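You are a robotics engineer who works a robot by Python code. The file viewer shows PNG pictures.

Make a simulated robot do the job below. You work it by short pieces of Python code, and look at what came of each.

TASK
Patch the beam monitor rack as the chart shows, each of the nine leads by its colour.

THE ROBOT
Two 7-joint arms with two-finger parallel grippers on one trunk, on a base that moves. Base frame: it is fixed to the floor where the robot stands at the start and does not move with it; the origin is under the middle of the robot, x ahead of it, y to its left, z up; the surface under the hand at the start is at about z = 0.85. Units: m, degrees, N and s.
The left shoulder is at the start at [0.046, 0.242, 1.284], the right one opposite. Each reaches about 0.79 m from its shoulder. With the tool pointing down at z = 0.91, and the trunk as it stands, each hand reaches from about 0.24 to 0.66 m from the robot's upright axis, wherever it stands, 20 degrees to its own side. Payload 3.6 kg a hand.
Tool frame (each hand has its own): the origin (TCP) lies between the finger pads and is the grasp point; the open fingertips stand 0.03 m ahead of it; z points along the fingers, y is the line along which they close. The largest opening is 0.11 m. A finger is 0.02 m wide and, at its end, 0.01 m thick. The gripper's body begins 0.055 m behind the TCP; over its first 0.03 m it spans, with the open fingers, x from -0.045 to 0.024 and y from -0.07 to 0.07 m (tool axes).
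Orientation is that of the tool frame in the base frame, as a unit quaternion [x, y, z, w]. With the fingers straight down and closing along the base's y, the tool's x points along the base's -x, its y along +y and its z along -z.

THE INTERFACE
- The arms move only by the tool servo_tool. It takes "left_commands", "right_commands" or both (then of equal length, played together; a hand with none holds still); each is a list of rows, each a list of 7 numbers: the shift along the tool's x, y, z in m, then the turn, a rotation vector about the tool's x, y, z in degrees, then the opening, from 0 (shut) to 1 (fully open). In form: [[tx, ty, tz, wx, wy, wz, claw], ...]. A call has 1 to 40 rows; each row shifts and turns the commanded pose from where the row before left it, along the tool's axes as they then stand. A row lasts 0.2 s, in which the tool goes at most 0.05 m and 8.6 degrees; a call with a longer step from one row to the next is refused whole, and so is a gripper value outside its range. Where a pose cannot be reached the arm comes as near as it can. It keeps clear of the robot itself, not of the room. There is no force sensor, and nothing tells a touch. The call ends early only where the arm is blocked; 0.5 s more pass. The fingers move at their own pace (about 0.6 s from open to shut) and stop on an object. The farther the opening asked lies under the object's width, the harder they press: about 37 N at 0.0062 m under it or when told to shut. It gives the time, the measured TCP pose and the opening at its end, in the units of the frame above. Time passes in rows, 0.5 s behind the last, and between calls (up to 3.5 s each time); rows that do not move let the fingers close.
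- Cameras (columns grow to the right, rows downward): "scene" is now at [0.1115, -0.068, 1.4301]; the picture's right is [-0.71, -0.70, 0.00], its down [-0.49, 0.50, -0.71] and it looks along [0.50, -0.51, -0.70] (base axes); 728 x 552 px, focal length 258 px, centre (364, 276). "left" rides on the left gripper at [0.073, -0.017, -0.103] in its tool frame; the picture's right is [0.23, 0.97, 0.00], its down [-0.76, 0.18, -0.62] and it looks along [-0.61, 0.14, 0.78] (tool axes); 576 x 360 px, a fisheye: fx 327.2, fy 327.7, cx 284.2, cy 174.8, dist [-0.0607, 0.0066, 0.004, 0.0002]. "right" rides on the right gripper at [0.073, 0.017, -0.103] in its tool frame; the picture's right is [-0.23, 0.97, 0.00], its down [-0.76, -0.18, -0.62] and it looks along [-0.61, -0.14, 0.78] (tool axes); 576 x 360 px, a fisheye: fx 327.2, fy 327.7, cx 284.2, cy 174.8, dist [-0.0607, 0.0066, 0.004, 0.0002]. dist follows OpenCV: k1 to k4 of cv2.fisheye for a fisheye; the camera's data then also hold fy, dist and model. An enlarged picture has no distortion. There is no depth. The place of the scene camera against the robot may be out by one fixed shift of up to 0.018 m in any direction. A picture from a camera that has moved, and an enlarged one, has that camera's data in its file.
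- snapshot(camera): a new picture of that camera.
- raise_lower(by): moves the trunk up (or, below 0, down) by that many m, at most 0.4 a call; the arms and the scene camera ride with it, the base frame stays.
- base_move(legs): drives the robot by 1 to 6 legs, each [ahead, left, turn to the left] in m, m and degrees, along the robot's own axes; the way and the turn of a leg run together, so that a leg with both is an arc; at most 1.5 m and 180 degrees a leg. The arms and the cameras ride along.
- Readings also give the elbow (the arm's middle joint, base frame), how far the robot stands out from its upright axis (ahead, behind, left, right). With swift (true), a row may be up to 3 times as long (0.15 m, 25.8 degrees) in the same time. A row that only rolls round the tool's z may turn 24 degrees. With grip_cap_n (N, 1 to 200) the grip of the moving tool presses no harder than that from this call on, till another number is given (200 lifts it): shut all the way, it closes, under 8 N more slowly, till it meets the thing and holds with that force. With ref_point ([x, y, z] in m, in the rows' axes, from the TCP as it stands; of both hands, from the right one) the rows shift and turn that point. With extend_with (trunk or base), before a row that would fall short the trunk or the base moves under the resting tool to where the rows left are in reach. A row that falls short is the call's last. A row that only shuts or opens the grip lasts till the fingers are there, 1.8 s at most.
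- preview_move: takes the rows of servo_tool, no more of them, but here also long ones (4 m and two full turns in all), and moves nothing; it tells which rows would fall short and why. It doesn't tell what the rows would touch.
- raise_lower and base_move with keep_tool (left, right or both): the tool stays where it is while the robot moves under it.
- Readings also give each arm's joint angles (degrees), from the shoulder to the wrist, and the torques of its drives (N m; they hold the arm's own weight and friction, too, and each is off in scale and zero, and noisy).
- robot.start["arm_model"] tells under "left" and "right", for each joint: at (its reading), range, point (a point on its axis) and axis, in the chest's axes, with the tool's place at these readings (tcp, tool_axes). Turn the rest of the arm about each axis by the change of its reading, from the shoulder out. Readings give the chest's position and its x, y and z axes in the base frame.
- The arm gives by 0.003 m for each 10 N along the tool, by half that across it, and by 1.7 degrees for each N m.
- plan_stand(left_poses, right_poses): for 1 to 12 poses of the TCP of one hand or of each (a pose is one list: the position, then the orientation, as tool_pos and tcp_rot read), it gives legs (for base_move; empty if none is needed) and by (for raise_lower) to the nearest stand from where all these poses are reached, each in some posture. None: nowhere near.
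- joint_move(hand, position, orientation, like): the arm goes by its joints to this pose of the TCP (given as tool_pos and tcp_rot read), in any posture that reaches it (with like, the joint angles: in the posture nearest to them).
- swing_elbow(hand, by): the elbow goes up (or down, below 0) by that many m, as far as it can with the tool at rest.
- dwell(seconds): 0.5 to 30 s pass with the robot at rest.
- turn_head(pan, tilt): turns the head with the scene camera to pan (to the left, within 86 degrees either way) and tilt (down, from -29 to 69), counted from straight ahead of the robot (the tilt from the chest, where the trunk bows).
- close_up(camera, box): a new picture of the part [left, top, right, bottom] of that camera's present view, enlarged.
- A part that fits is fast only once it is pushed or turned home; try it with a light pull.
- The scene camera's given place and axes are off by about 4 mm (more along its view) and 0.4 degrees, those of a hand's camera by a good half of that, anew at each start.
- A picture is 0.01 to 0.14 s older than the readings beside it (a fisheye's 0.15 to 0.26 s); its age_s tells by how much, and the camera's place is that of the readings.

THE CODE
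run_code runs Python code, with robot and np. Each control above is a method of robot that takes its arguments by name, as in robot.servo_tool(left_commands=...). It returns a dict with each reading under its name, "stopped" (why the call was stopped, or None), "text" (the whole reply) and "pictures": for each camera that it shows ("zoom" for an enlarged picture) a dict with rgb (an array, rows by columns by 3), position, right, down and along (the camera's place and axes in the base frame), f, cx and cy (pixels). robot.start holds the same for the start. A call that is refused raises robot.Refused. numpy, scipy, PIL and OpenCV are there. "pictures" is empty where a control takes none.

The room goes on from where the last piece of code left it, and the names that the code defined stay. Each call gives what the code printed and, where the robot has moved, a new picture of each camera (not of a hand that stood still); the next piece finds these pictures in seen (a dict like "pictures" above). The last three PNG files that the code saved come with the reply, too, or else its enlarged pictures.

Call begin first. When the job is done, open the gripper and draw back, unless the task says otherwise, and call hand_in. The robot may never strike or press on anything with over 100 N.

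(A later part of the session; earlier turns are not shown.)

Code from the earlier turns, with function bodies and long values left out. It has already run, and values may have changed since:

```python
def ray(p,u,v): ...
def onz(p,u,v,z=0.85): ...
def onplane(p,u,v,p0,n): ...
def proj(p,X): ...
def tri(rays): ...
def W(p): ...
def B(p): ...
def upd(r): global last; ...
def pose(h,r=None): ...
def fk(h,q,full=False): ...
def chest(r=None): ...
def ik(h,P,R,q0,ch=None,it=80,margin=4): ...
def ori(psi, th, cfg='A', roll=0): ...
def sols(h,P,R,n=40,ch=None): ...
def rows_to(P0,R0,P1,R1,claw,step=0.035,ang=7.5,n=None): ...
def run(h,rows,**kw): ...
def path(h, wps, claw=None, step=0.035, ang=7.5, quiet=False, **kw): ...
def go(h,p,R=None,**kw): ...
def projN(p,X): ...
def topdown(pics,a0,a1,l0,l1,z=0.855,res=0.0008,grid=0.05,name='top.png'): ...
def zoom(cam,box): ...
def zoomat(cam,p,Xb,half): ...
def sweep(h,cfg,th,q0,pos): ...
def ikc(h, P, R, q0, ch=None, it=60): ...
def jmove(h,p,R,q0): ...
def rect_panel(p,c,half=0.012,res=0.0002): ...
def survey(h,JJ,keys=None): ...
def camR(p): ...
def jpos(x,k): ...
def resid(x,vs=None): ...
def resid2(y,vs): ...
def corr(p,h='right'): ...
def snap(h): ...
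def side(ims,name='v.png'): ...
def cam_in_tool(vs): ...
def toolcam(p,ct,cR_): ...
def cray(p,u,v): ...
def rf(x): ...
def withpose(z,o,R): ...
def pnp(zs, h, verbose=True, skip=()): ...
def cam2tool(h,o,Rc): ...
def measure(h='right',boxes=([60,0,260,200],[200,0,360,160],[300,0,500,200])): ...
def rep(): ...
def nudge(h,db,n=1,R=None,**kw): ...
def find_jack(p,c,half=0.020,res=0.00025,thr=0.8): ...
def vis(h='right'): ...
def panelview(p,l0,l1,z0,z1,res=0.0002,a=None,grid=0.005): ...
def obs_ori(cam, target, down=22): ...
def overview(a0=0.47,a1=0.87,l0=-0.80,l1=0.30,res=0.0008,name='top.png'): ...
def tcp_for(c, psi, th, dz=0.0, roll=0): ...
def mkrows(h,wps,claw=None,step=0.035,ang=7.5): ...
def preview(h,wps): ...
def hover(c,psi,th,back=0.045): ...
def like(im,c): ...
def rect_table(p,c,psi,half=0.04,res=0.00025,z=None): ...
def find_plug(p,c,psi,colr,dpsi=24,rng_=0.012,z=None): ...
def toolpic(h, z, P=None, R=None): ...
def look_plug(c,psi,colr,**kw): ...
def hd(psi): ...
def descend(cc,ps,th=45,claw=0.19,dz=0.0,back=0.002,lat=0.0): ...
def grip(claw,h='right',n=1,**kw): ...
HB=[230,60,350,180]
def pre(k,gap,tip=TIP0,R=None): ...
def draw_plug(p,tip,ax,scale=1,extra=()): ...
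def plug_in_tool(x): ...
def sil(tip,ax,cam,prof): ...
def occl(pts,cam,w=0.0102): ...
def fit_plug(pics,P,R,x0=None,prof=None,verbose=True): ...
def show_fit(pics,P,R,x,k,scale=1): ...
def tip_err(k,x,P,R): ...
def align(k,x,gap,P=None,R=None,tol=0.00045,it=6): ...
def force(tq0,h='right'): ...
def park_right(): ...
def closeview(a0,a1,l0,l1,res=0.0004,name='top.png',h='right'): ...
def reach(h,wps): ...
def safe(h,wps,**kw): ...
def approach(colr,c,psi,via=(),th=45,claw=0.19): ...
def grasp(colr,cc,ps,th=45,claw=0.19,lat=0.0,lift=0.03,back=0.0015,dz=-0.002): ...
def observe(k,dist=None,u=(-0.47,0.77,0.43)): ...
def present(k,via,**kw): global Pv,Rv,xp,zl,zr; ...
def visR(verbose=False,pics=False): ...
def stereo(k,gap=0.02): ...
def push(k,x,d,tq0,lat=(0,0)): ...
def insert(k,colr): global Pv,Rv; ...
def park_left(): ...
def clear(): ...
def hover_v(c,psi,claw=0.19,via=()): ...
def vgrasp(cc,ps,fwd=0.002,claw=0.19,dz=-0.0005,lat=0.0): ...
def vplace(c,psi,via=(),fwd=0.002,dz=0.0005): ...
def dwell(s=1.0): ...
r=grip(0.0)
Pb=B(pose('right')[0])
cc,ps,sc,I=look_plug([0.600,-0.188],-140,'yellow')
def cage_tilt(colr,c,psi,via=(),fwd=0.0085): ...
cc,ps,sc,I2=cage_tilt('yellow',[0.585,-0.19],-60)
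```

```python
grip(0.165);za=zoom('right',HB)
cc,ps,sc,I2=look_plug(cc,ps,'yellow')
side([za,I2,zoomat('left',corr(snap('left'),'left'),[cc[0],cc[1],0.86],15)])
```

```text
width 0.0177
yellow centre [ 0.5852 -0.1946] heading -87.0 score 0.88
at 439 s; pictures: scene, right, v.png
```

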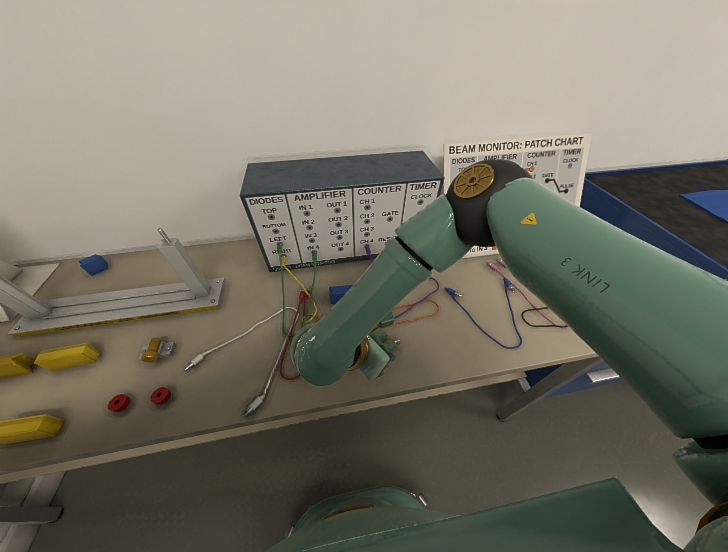

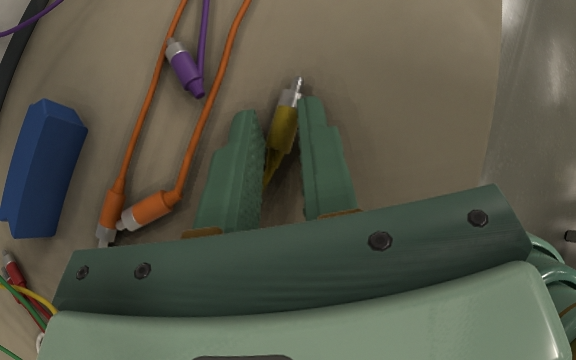

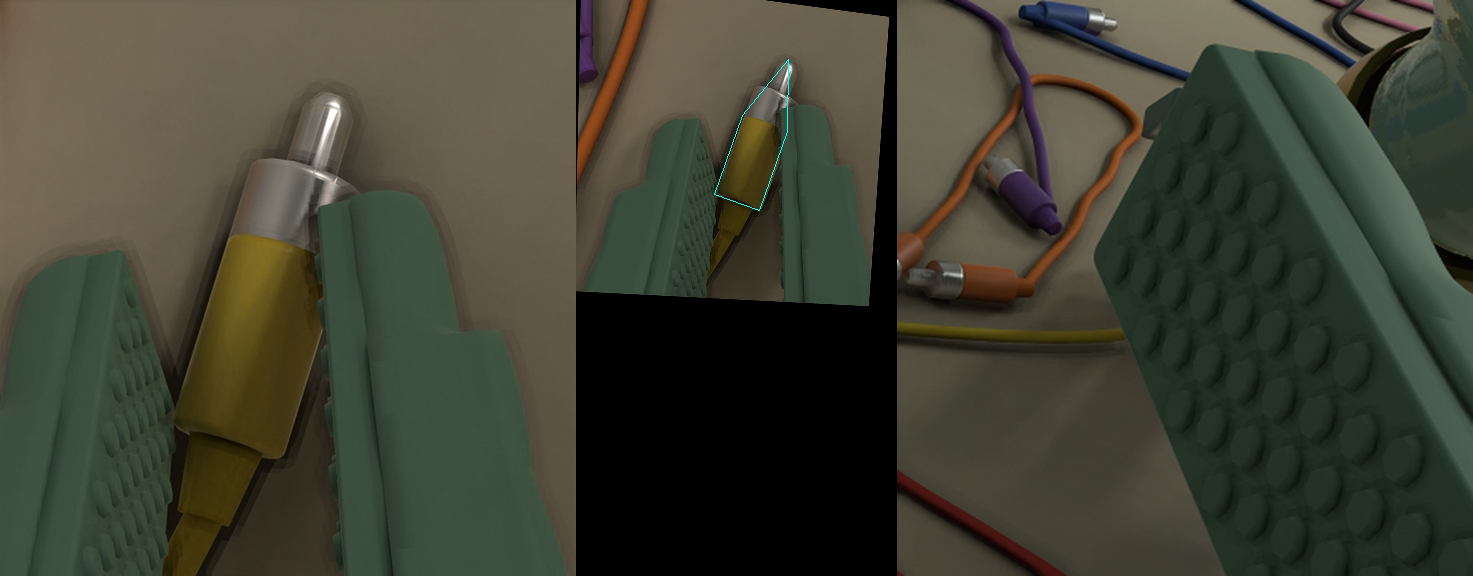

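```python
def regrip(cc,ps,back=0.0015):
    P,R=tcp_for(cc-hd(ps)*back,ps,45,dz=0.0)
    safe('right',[(P,R)],ang=5,step=0.004);nudge('right',[0,0,-0.002]);dwell(0.5);z0=zoom('right',HB)
    r=grip(0.0)
    if not 0.0088<r['right_width']<0.0118: side([z0,zoom('right',HB)]);raise RuntimeError('grip width')
    return z0,zoom('right',HB)
z0,z1=regrip(cc,-82);side([z0,z1])
```

```text
right at [ 0.5835 -0.1772  0.88  ] err mm [0.5 1.8 1.4] deg 0.30 w 0.0177 q [97.1, -6.0, -130.6, 89.3, 126.9, -116.1, 35.7]
width 0.0106
at 443 s; pictures: scene, right, v.png
```

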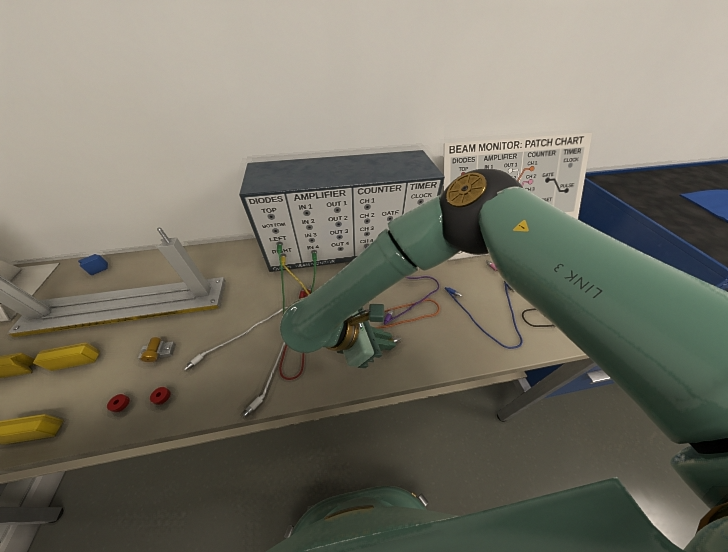

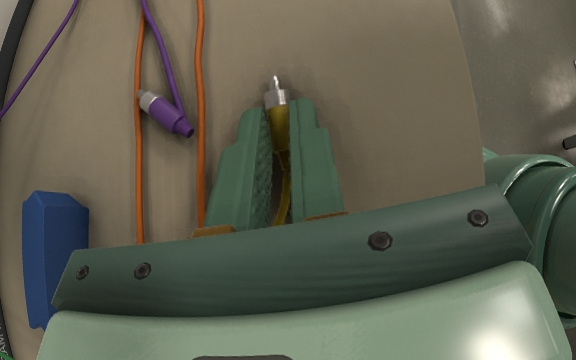

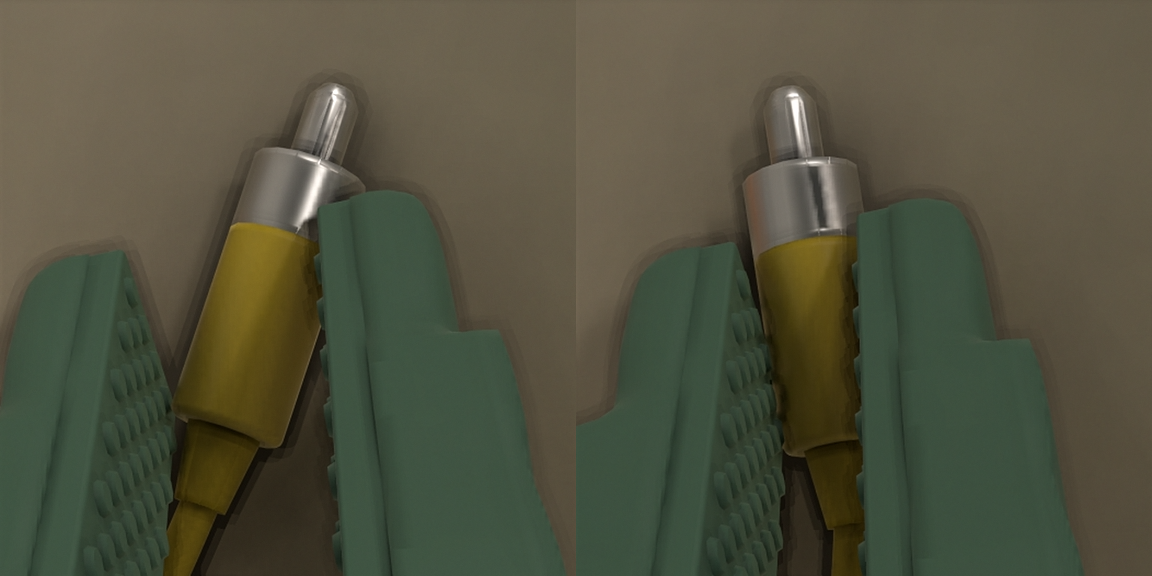

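```python
nudge('right',[0,0,0.04],n=4)
ims=present('IN3',[([0.62,-0.15,0.98],ori(-45,45)),([0.70,-0.09,1.0],ori(0,45))]);side(ims)
```

```text
right at [ 0.7837 -0.057   0.9658] err mm [-0.5 -0.9 -0.4] deg 0.08 w 0.0106 q [90.7, 5.0, -104.2, 80.3, 62.7, -81.9, -65.1]
right pnp ['TOP', 'BOTTOM', 'IN2', 'IN3', 'OUT2', 'OUT3', 'OUT4', 'CH2', 'CH3', 'RESET'] rms mm 0.020 shift [-2.2  0.6  0.1] [-0.02  0.01  0.17]
left pnp ['TOP', 'BOTTOM', 'IN1', 'IN2', 'IN3', 'OUT1', 'OUT2', 'OUT3', 'CH1', 'CH2', 'GATE'] rms mm 0.021 shift [-1.4  2.3 -0. ] [-0.35 -0.1  -0.26]
plug in hand: along 1.52 lat 0.04 up -1.29 mm, pitch 4.1 yaw 0.6 deg [0.56 0.6 ]
(array([-0.0219, -0.0004,  0.0002]), array([ 0.9974, -0.0117,  0.0704]))
at 452 s; pictures: scene, right, left, v.png
```

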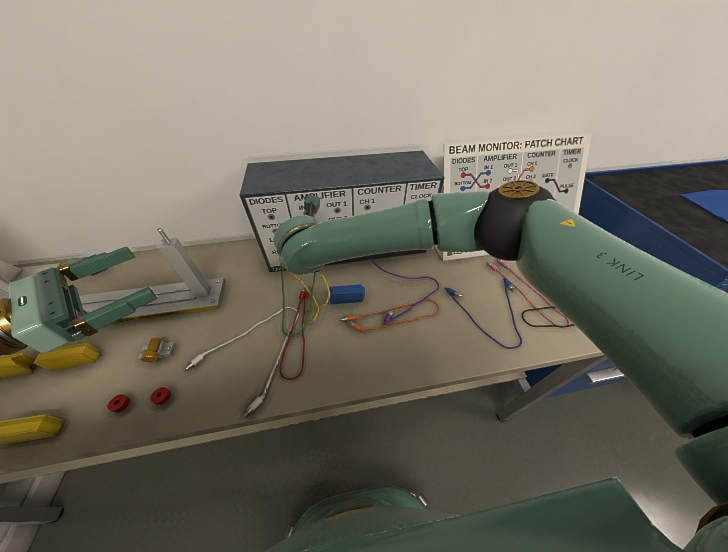

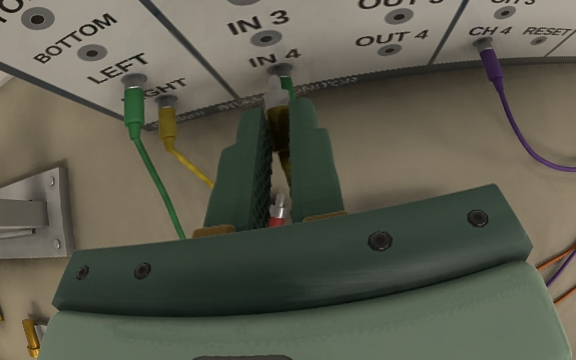

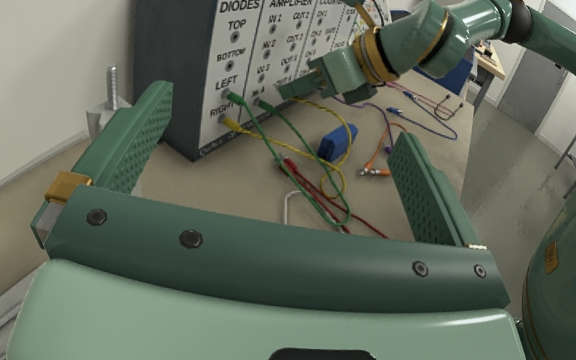

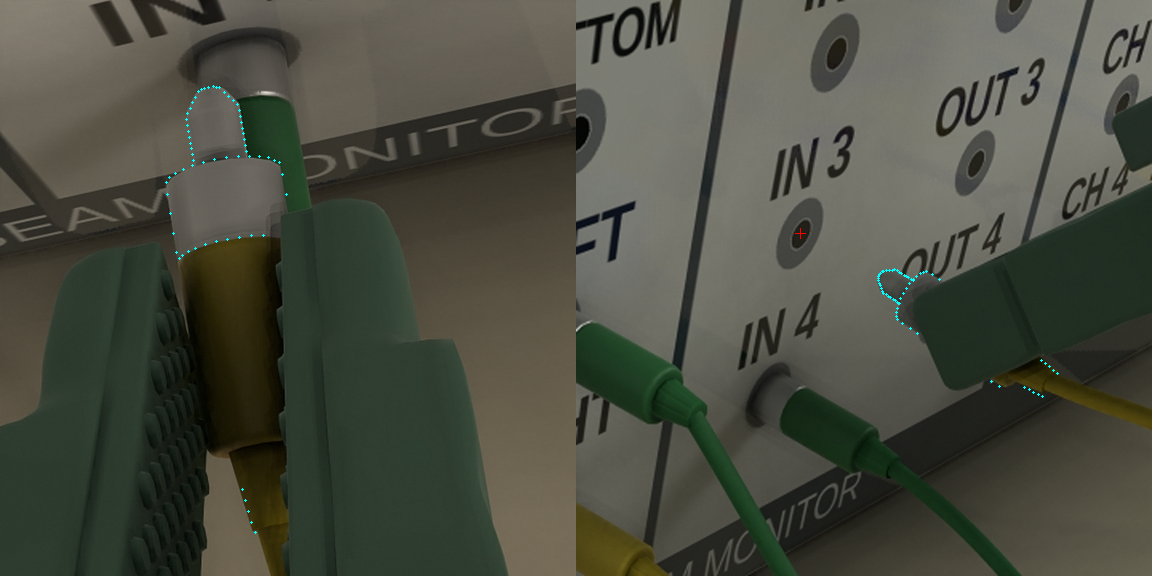

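```python
ims=insert('IN3','yellow');side(ims[1:])
clear();overview(l0=-0.8,l1=0.3)
```

```text
tip mm [-21.91  -0.41   0.17] axis l,z deg [-0.7  4. ]
  tip mm [-8.54 -0.23  0.66] axis l,z deg [ 0.1 -0.2]
  tip mm [-8.54 -0.23  0.66] axis l,z deg [ 0.1 -0.2]
  tip mm [-3.29 -0.19 -0.06] axis l,z deg [ 0.1 -0.2]
  push 5.3 -> tip [ 0.7 -0.1  0.1] F [ 0.7 -0.1  0.5]
  push 4.0 -> tip [ 3.6 -0.1  0.1] F [5.2 1.9 1. ]
  push 3.0 -> tip [ 4.8 -0.1  0. ] F [ 9.2  2.6 -0.8]
  push 3.0 -> tip [ 9.  -0.1 -0.1] F [ 8.1  3.1 -0.3]
  push 2.5 -> tip [ 9.4 -0.1 -0.1] F [10.8  2.9 -0.4]
  push 2.5 -> tip [ 9.4 -0.1 -0.1] F [15.4  4.6  0.1]
  push -7.7 -> tip [ 9.4 -0.1 -0. ] F [-0.6  1.   1.2]
  push -1.3 -> tip [ 9.3 -0.1 -0. ] F [-2.9 -0.5  0.4]
width 0.0205
at 479 s; pictures: scene, right, left, v.png, top.png
```

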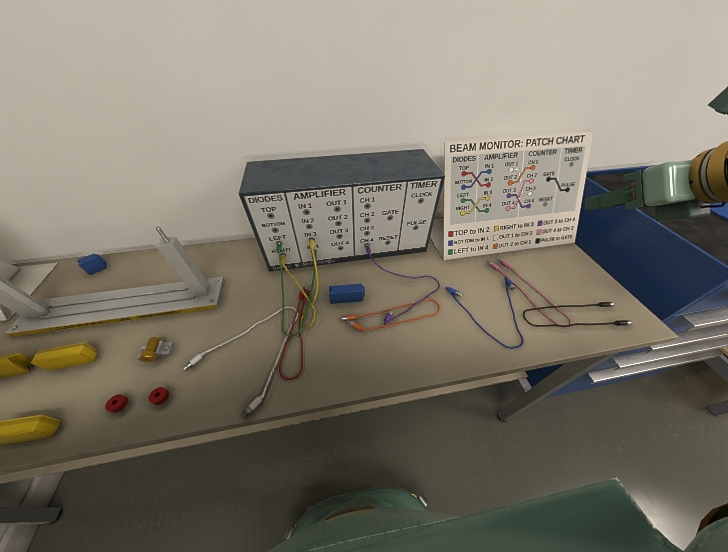

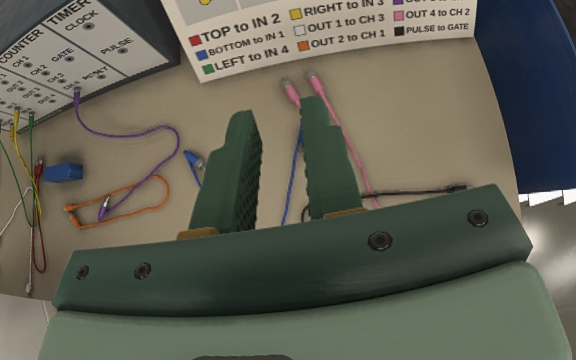

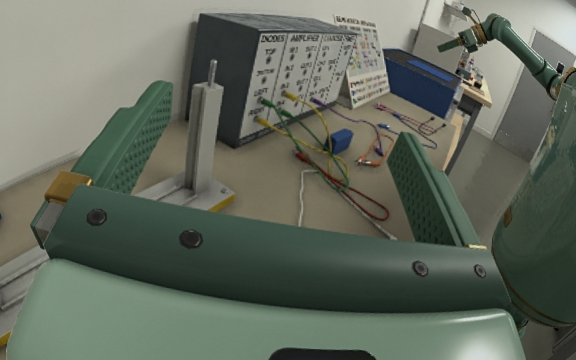

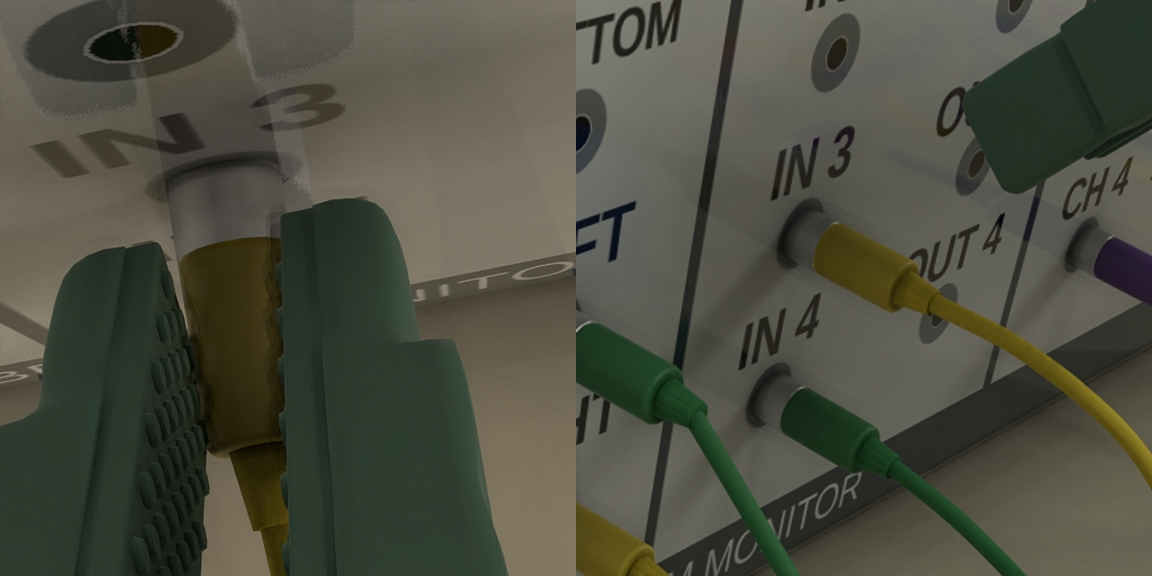

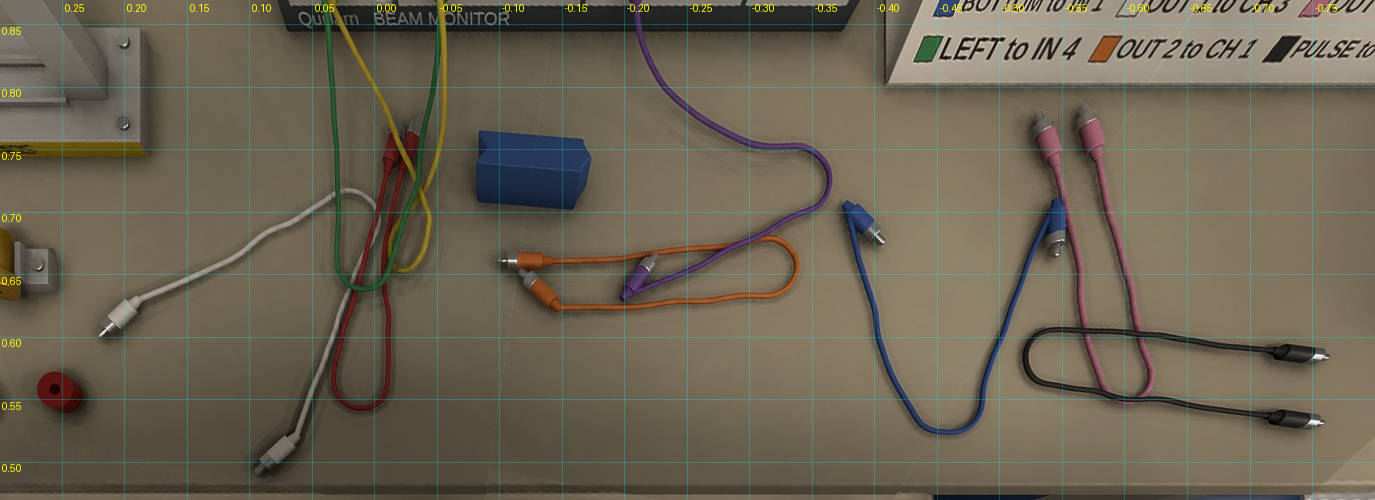

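```python
cc,ps,sc,I=approach('black',[0.535,-0.728],-95,via=[([0.60,-0.62,1.05],ori(-45,45))])
side([I]);assert sc>0.6
z0,z1=grasp('black',cc,ps,lift=0.04);side([I,z0,z1])
```

```text
right at [ 0.5401 -0.6835  0.91  ] err mm [ 1.1 -1.4 -0.5] deg 0.31 w 0.0205 q [83.9, 80.1, -109.7, 101.1, 74.2, -103.6, -16.7]
black centre [ 0.5397 -0.7234] heading -99.0 score 0.66
right at [ 0.5417 -0.707   0.8781] err mm [-0.4  0.8  1.5] deg 0.55 w 0.0205 q [79.8, 75.7, -110.3, 90.6, 73.0, -96.4, -18.1]
width 0.0106
at 488 s; pictures: scene, right, v.png
```

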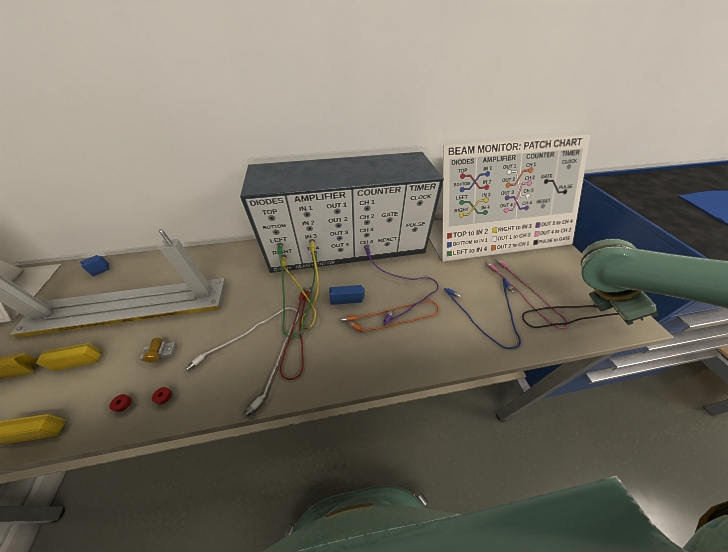

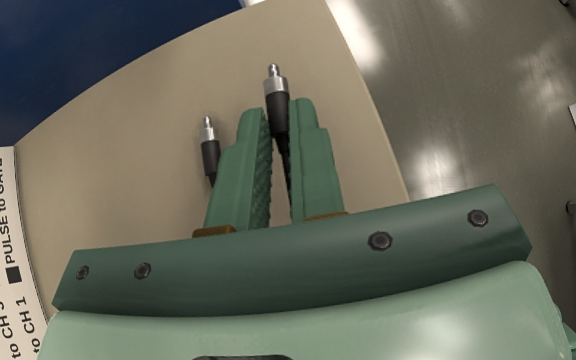

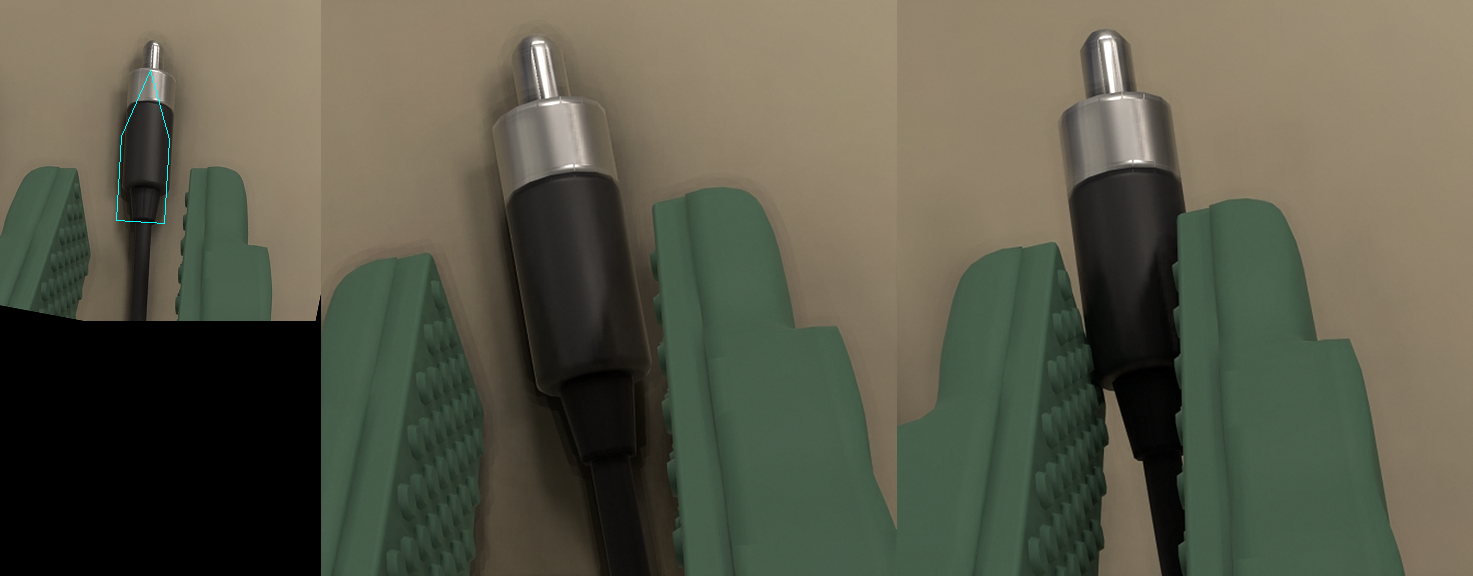

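```python
_like=like
def like(im,c):
    if c!='black': return _like(im,c)
    f=im.astype(np.float32);I=f.mean(2);ramp=lambda x,a,b:np.clip((x-a)/(b-a),0,1)
    return ramp(I,85,70)*ramp(np.abs(f[...,1]-f[...,2]),10,6)
nudge('right',[0,0,-0.039],n=6);dwell(0.5);grip(0.19);nudge('right',[0,0,0.004])
cc,ps,sc,I=look_plug(cc+hd(ps)*0.0085,ps,'black');side([I]);assert sc>0.6
z0,z1=grasp('black',cc,ps,lift=0.04);side([I,z0,z1])
```

```text
width 0.0205
black centre [ 0.5376 -0.7319] heading -101.0 score 0.82
right at [ 0.541  -0.7148  0.8778] err mm [0.4 1.6 1.2] deg 0.56 w 0.0207 q [78.1, 75.6, -107.8, 88.5, 73.9, -96.4, -18.7]
width 0.0101
at 497 s; pictures: scene, right, v.png
```

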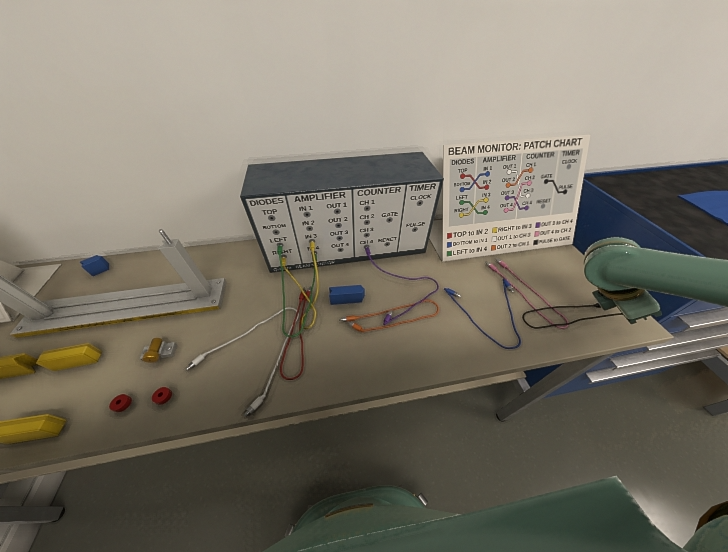

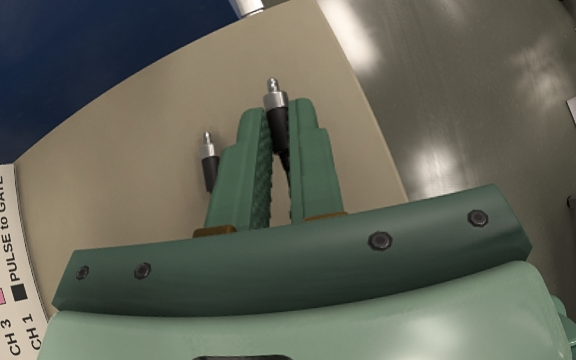

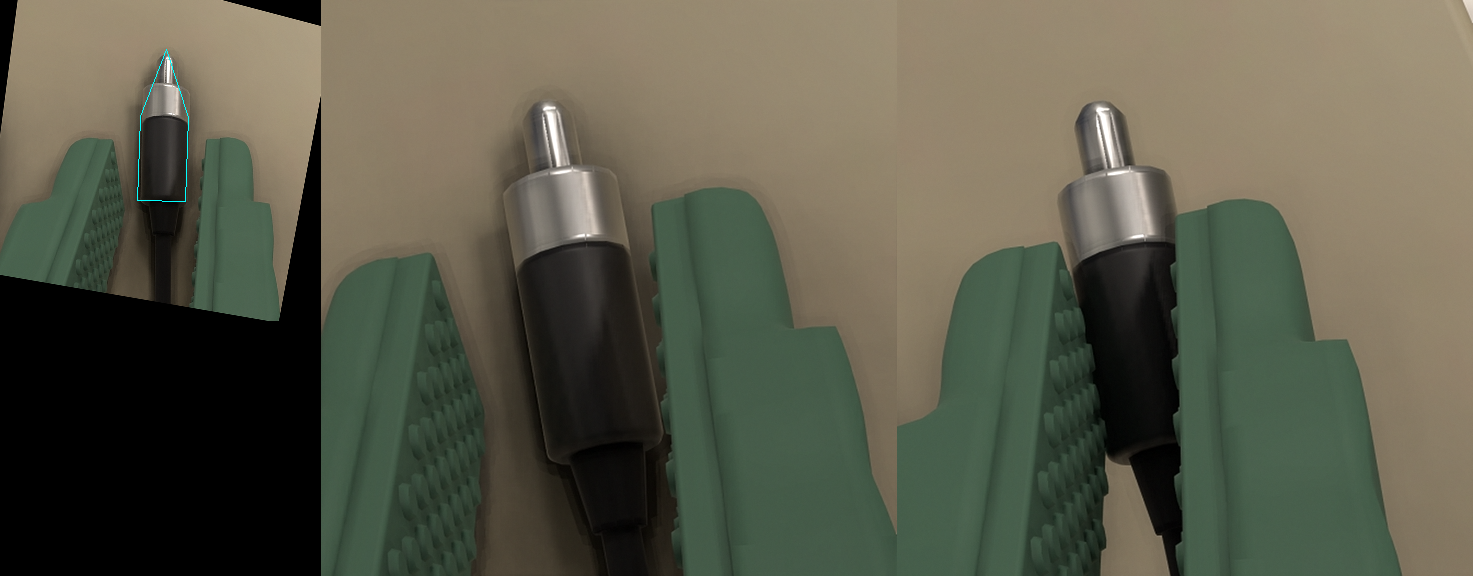

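```python
ims=present('PULSE',[([0.58,-0.68,1.08],ori(-80,45)),([0.65,-0.58,1.13],ori(-30,45)),([0.70,-0.42,1.07],ori(0,45))]);side(ims)
```

```text
right at [ 0.785  -0.3281  0.9689] err mm [0.8 0.9 2.7] deg 0.37 w 0.0107 q [86.1, 49.6, -96.7, 102.3, 53.5, -64.6, -90.3]
right pnp ['OUT2', 'OUT3', 'OUT4', 'CH2', 'CH3', 'GATE', 'RESET', 'PULSE'] rms mm 0.011 shift [-2.6 -0.5 -1. ] [-0.04 -0.11  0.03]
left pnp ['GATE', 'RESET', 'CLOCK', 'PULSE'] rms mm 0.022 shift [-0.7  2.4  0.7] [-0.12 -0.18 -0.2 ]
plug in hand: along 1.10 lat -0.04 up -1.52 mm, pitch 0.9 yaw -0.2 deg [0.45 0.64]
(array([-0.0213, -0.0008,  0.0017]), array([0.9998, 0.0086, 0.0185]))
at 513 s; pictures: scene, right, left, v.png
```

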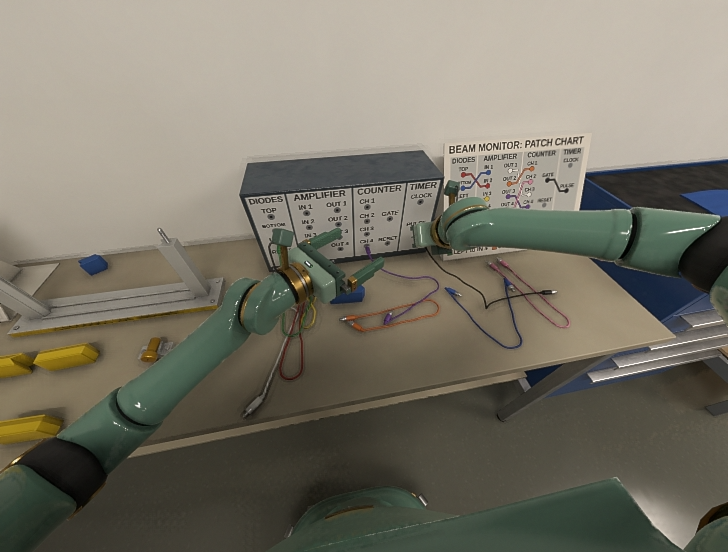

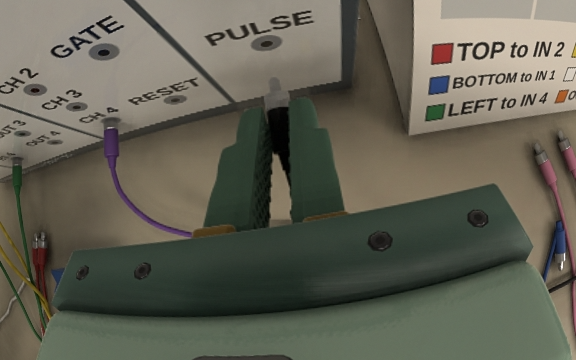

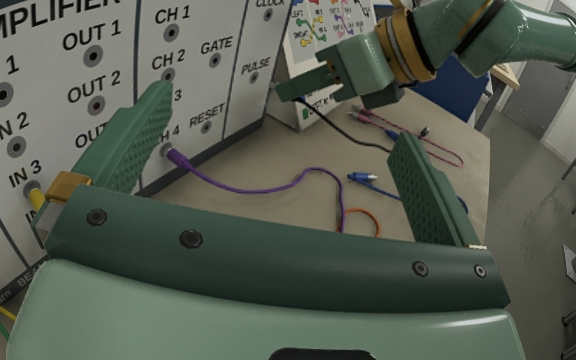

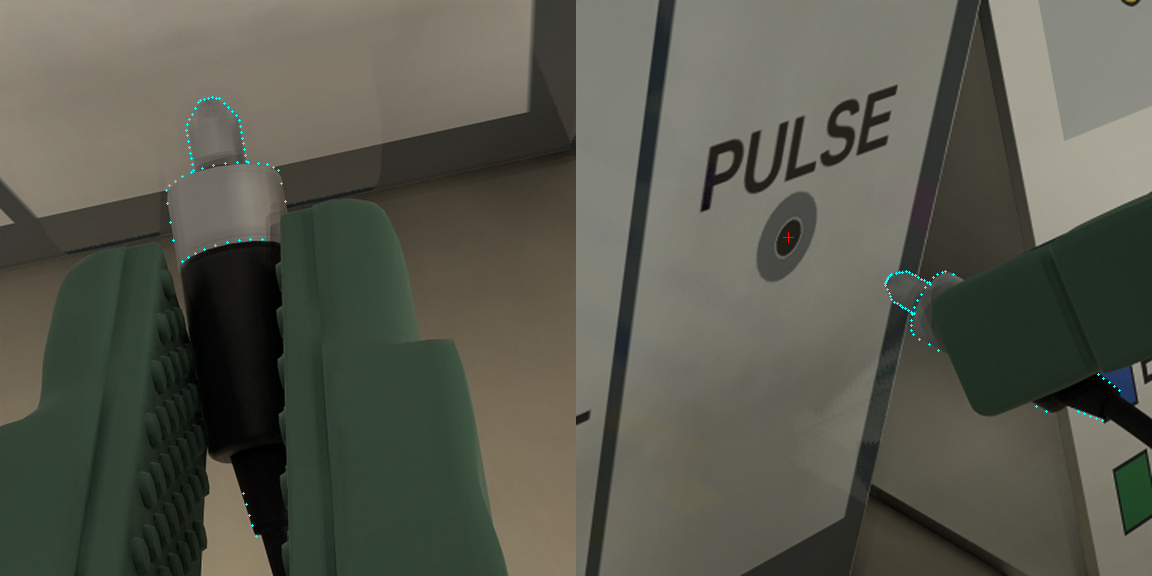

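```python
ims=insert('PULSE','black');side(ims[1:])
clear();overview(l0=-0.8,l1=0.0)
```

```text
tip mm [-21.35  -0.76   1.66] axis l,z deg [0.5 1.1]
  tip mm [-8.27  0.09 -0.9 ] axis l,z deg [-0.1  0. ]
  tip mm [-8.27  0.09 -0.9 ] axis l,z deg [-0.1  0. ]
  tip mm [-3.28  0.37 -0.35] axis l,z deg [-0.1  0. ]
  push 5.3 -> tip [1.3 0.2 0.1] F [1.5 1.7 1.3]
  push 4.0 -> tip [ 3.6  0.2 -0.1] F [ 5.4  1.9 -0.4]
  push 3.0 -> tip [ 5.2  0.2 -0.1] F [ 9.5  1.  -0.3]
  push 3.0 -> tip [ 8.7  0.2 -0.1] F [8.3 1.5 0.8]
  push 3.0 -> tip [ 9.5  0.2 -0.1] F [11.3  0.8  1.4]
  push 2.5 -> tip [ 9.5  0.2 -0.2] F [18.3  2.3  1.3]
  push -9.1 -> tip [ 9.5  0.2 -0.1] F [0.4 0.3 0.2]
  push -1.8 -> tip [ 9.5  0.2 -0.1] F [-5.   0.5  0.9]
width 0.0205
at 540 s; pictures: scene, right, left, v.png, top.png
```

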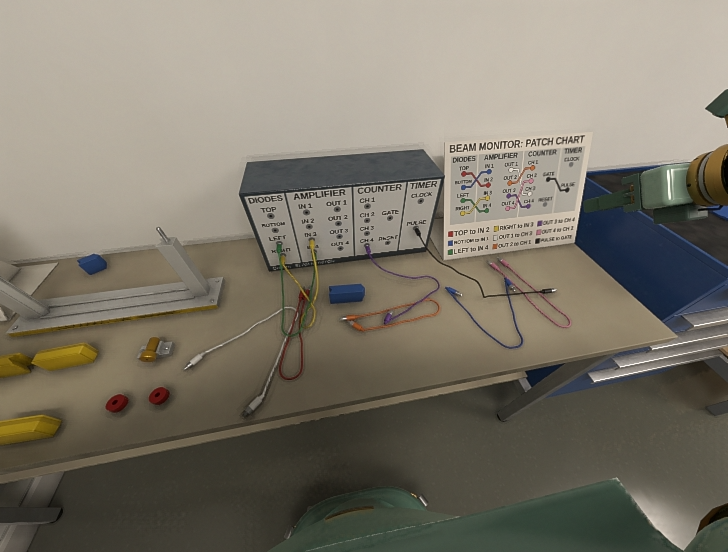

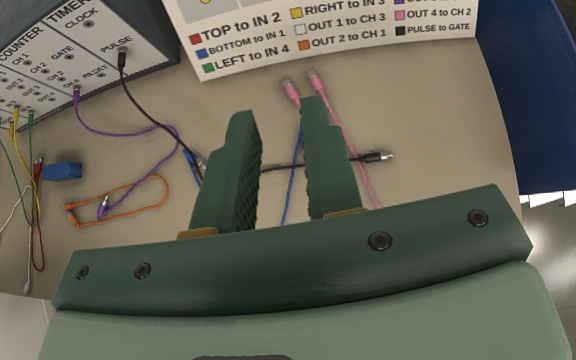

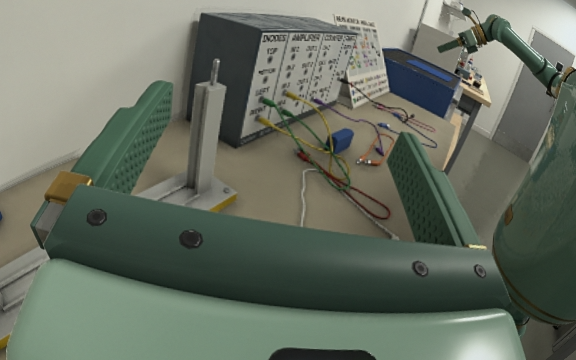

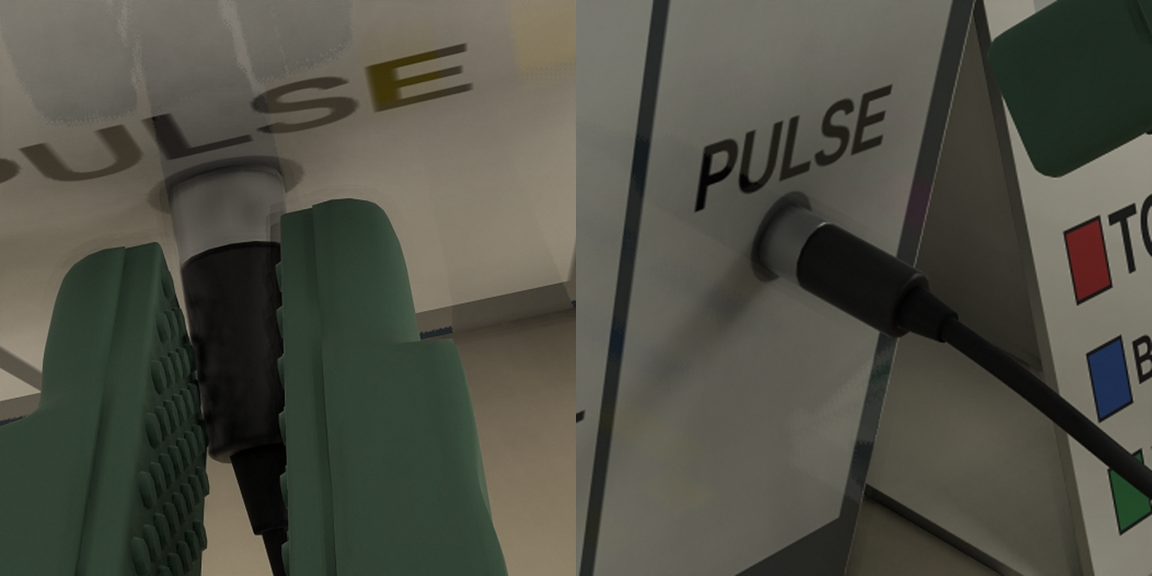

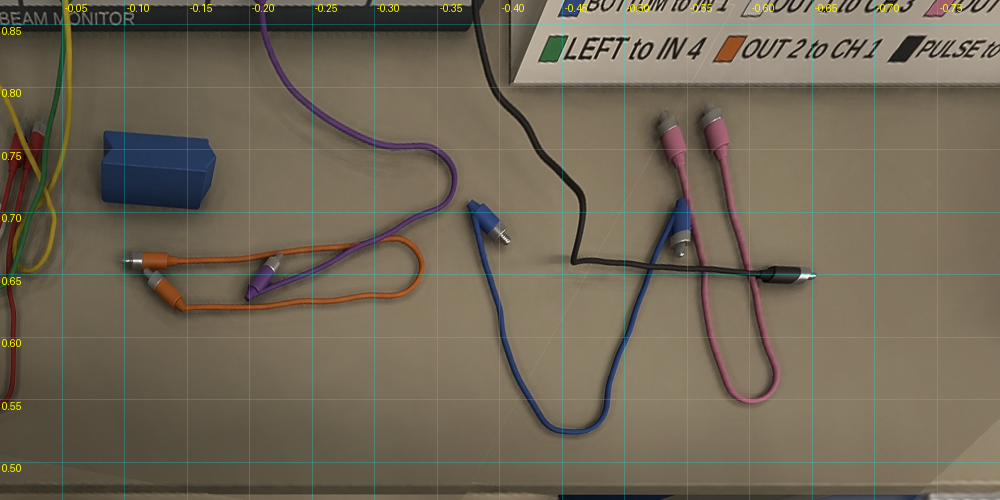

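```python
cc,ps,sc,I=approach('black',[0.650,-0.625],-92,via=[([0.63,-0.58,1.05],ori(-45,45))])
side([I]);assert sc>0.6
z0,z1=grasp('black',cc,ps,lift=0.04)
ims=present('GATE',[([0.66,-0.55,1.03],ori(-60,45)),([0.70,-0.38,1.08],ori(0,45))]);side([I]+ims)
```

```text
right at [ 0.6538 -0.5783  0.9111] err mm [2.2 0.7 0.6] deg 0.41 w 0.0205 q [83.0, 57.1, -103.2, 88.9, 86.2, -116.5, -8.4]
black centre [ 0.6527 -0.6258] heading -93.0 score 0.86
right at [ 0.6543 -0.6085  0.8787] err mm [0.8 1.6 2.1] deg 0.20 w 0.0205 q [78.7, 56.6, -102.5, 81.2, 79.7, -106.7, -15.9]
width 0.0103
right at [ 0.7861 -0.2557  1.0054] err mm [ 1.9  0.  -0.9] deg 0.22 w 0.0103 q [89.6, 40.0, -94.9, 103.1, 60.1, -77.4, -82.0]
right pnp ['BOTTOM', 'IN1', 'IN2', 'OUT1', 'OUT2', 'OUT3', 'OUT4', 'CH1', 'CH2', 'CH3', 'GATE', 'CLOCK'] rms mm 0.030 shift [-2.2  0.3  0.8] [ 0.14 -0.06  0.02]
left pnp ['CH1', 'CH2', 'CH3', 'GATE', 'RESET', 'CLOCK'] rms mm 0.034 shift [-0.6  2.3  0.2] [-0.28 -0.04 -0.3 ]
plug in hand: along -0.57 lat -0.09 up -1.16 mm, pitch 1.7 yaw -0.6 deg [0.45 0.67]
(array([-0.0222, -0.0002, -0.    ]), array([0.9994, 0.0096, 0.0326]))
at 561 s; pictures: scene, right, left, v.png
```

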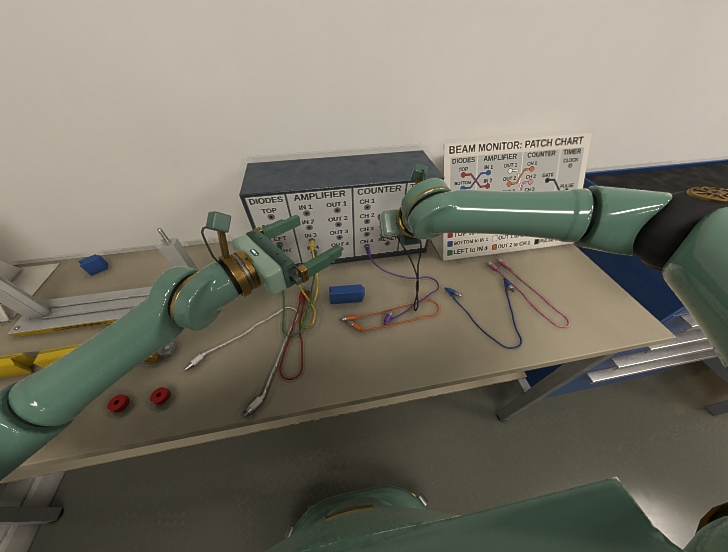

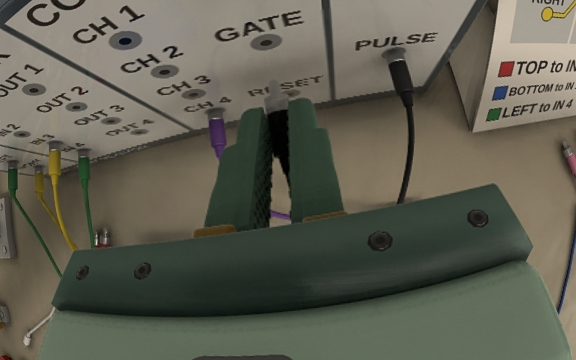

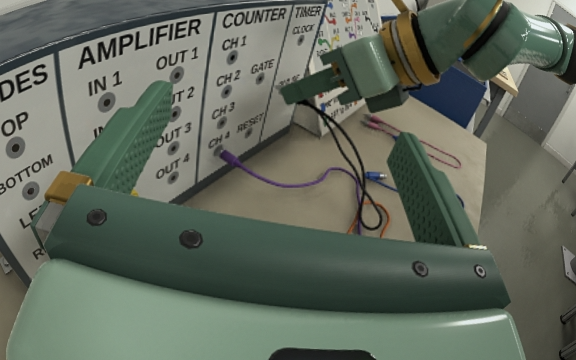

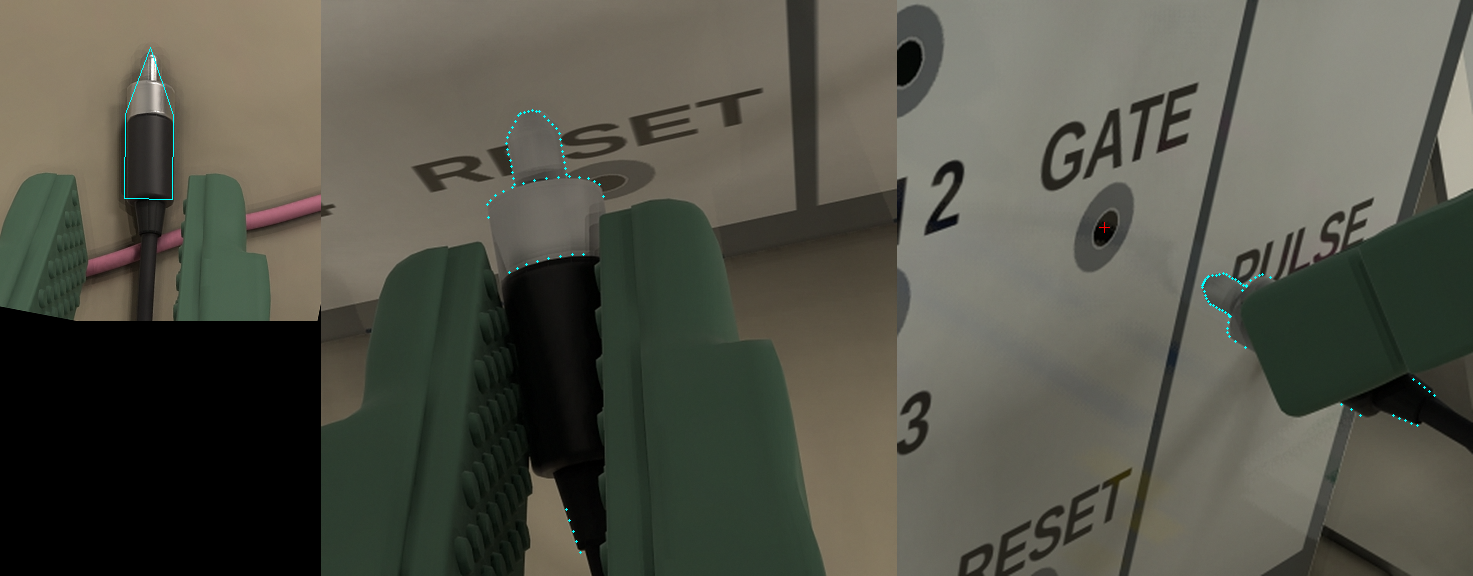

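```python
ims=insert('GATE','black');side(ims[1:])
clear();overview(l0=-0.65,l1=0.0,res=0.0006)
```

```text
tip mm [-22.23  -0.24  -0.01] axis l,z deg [0.5 1.9]
  tip mm [-7.96  0.36  0.12] axis l,z deg [ 0.1 -0.1]
  tip mm [-7.96  0.36  0.12] axis l,z deg [ 0.1 -0.1]
  tip mm [-2.95 -0.29 -0.02] axis l,z deg [ 0.1 -0.1]
  push 5.0 -> tip [ 1.  0. -0.] F [ 1.  -1.3  1.4]
  push 4.0 -> tip [3.3 0.  0. ] F [ 4.6 -1.3  0.3]
  push 4.0 -> tip [ 4.9  0.  -0. ] F [ 9.1 -1.7  0.2]
  push 3.0 -> tip [ 9.1  0.  -0.1] F [ 7.9 -2.   0.6]
  push 3.0 -> tip [ 9.4  0.  -0.2] F [11.  -1.2  0.7]
  push 2.5 -> tip [ 9.4  0.  -0.1] F [18.3  0.7  0.9]
  push -9.1 -> tip [ 9.3  0.  -0.1] F [-0.5 -0.5  0.8]
  push -1.4 -> tip [ 9.3  0.  -0. ] F [-3.3 -1.6  1. ]
width 0.021
at 588 s; pictures: scene, right, left, v.png, top.png
```

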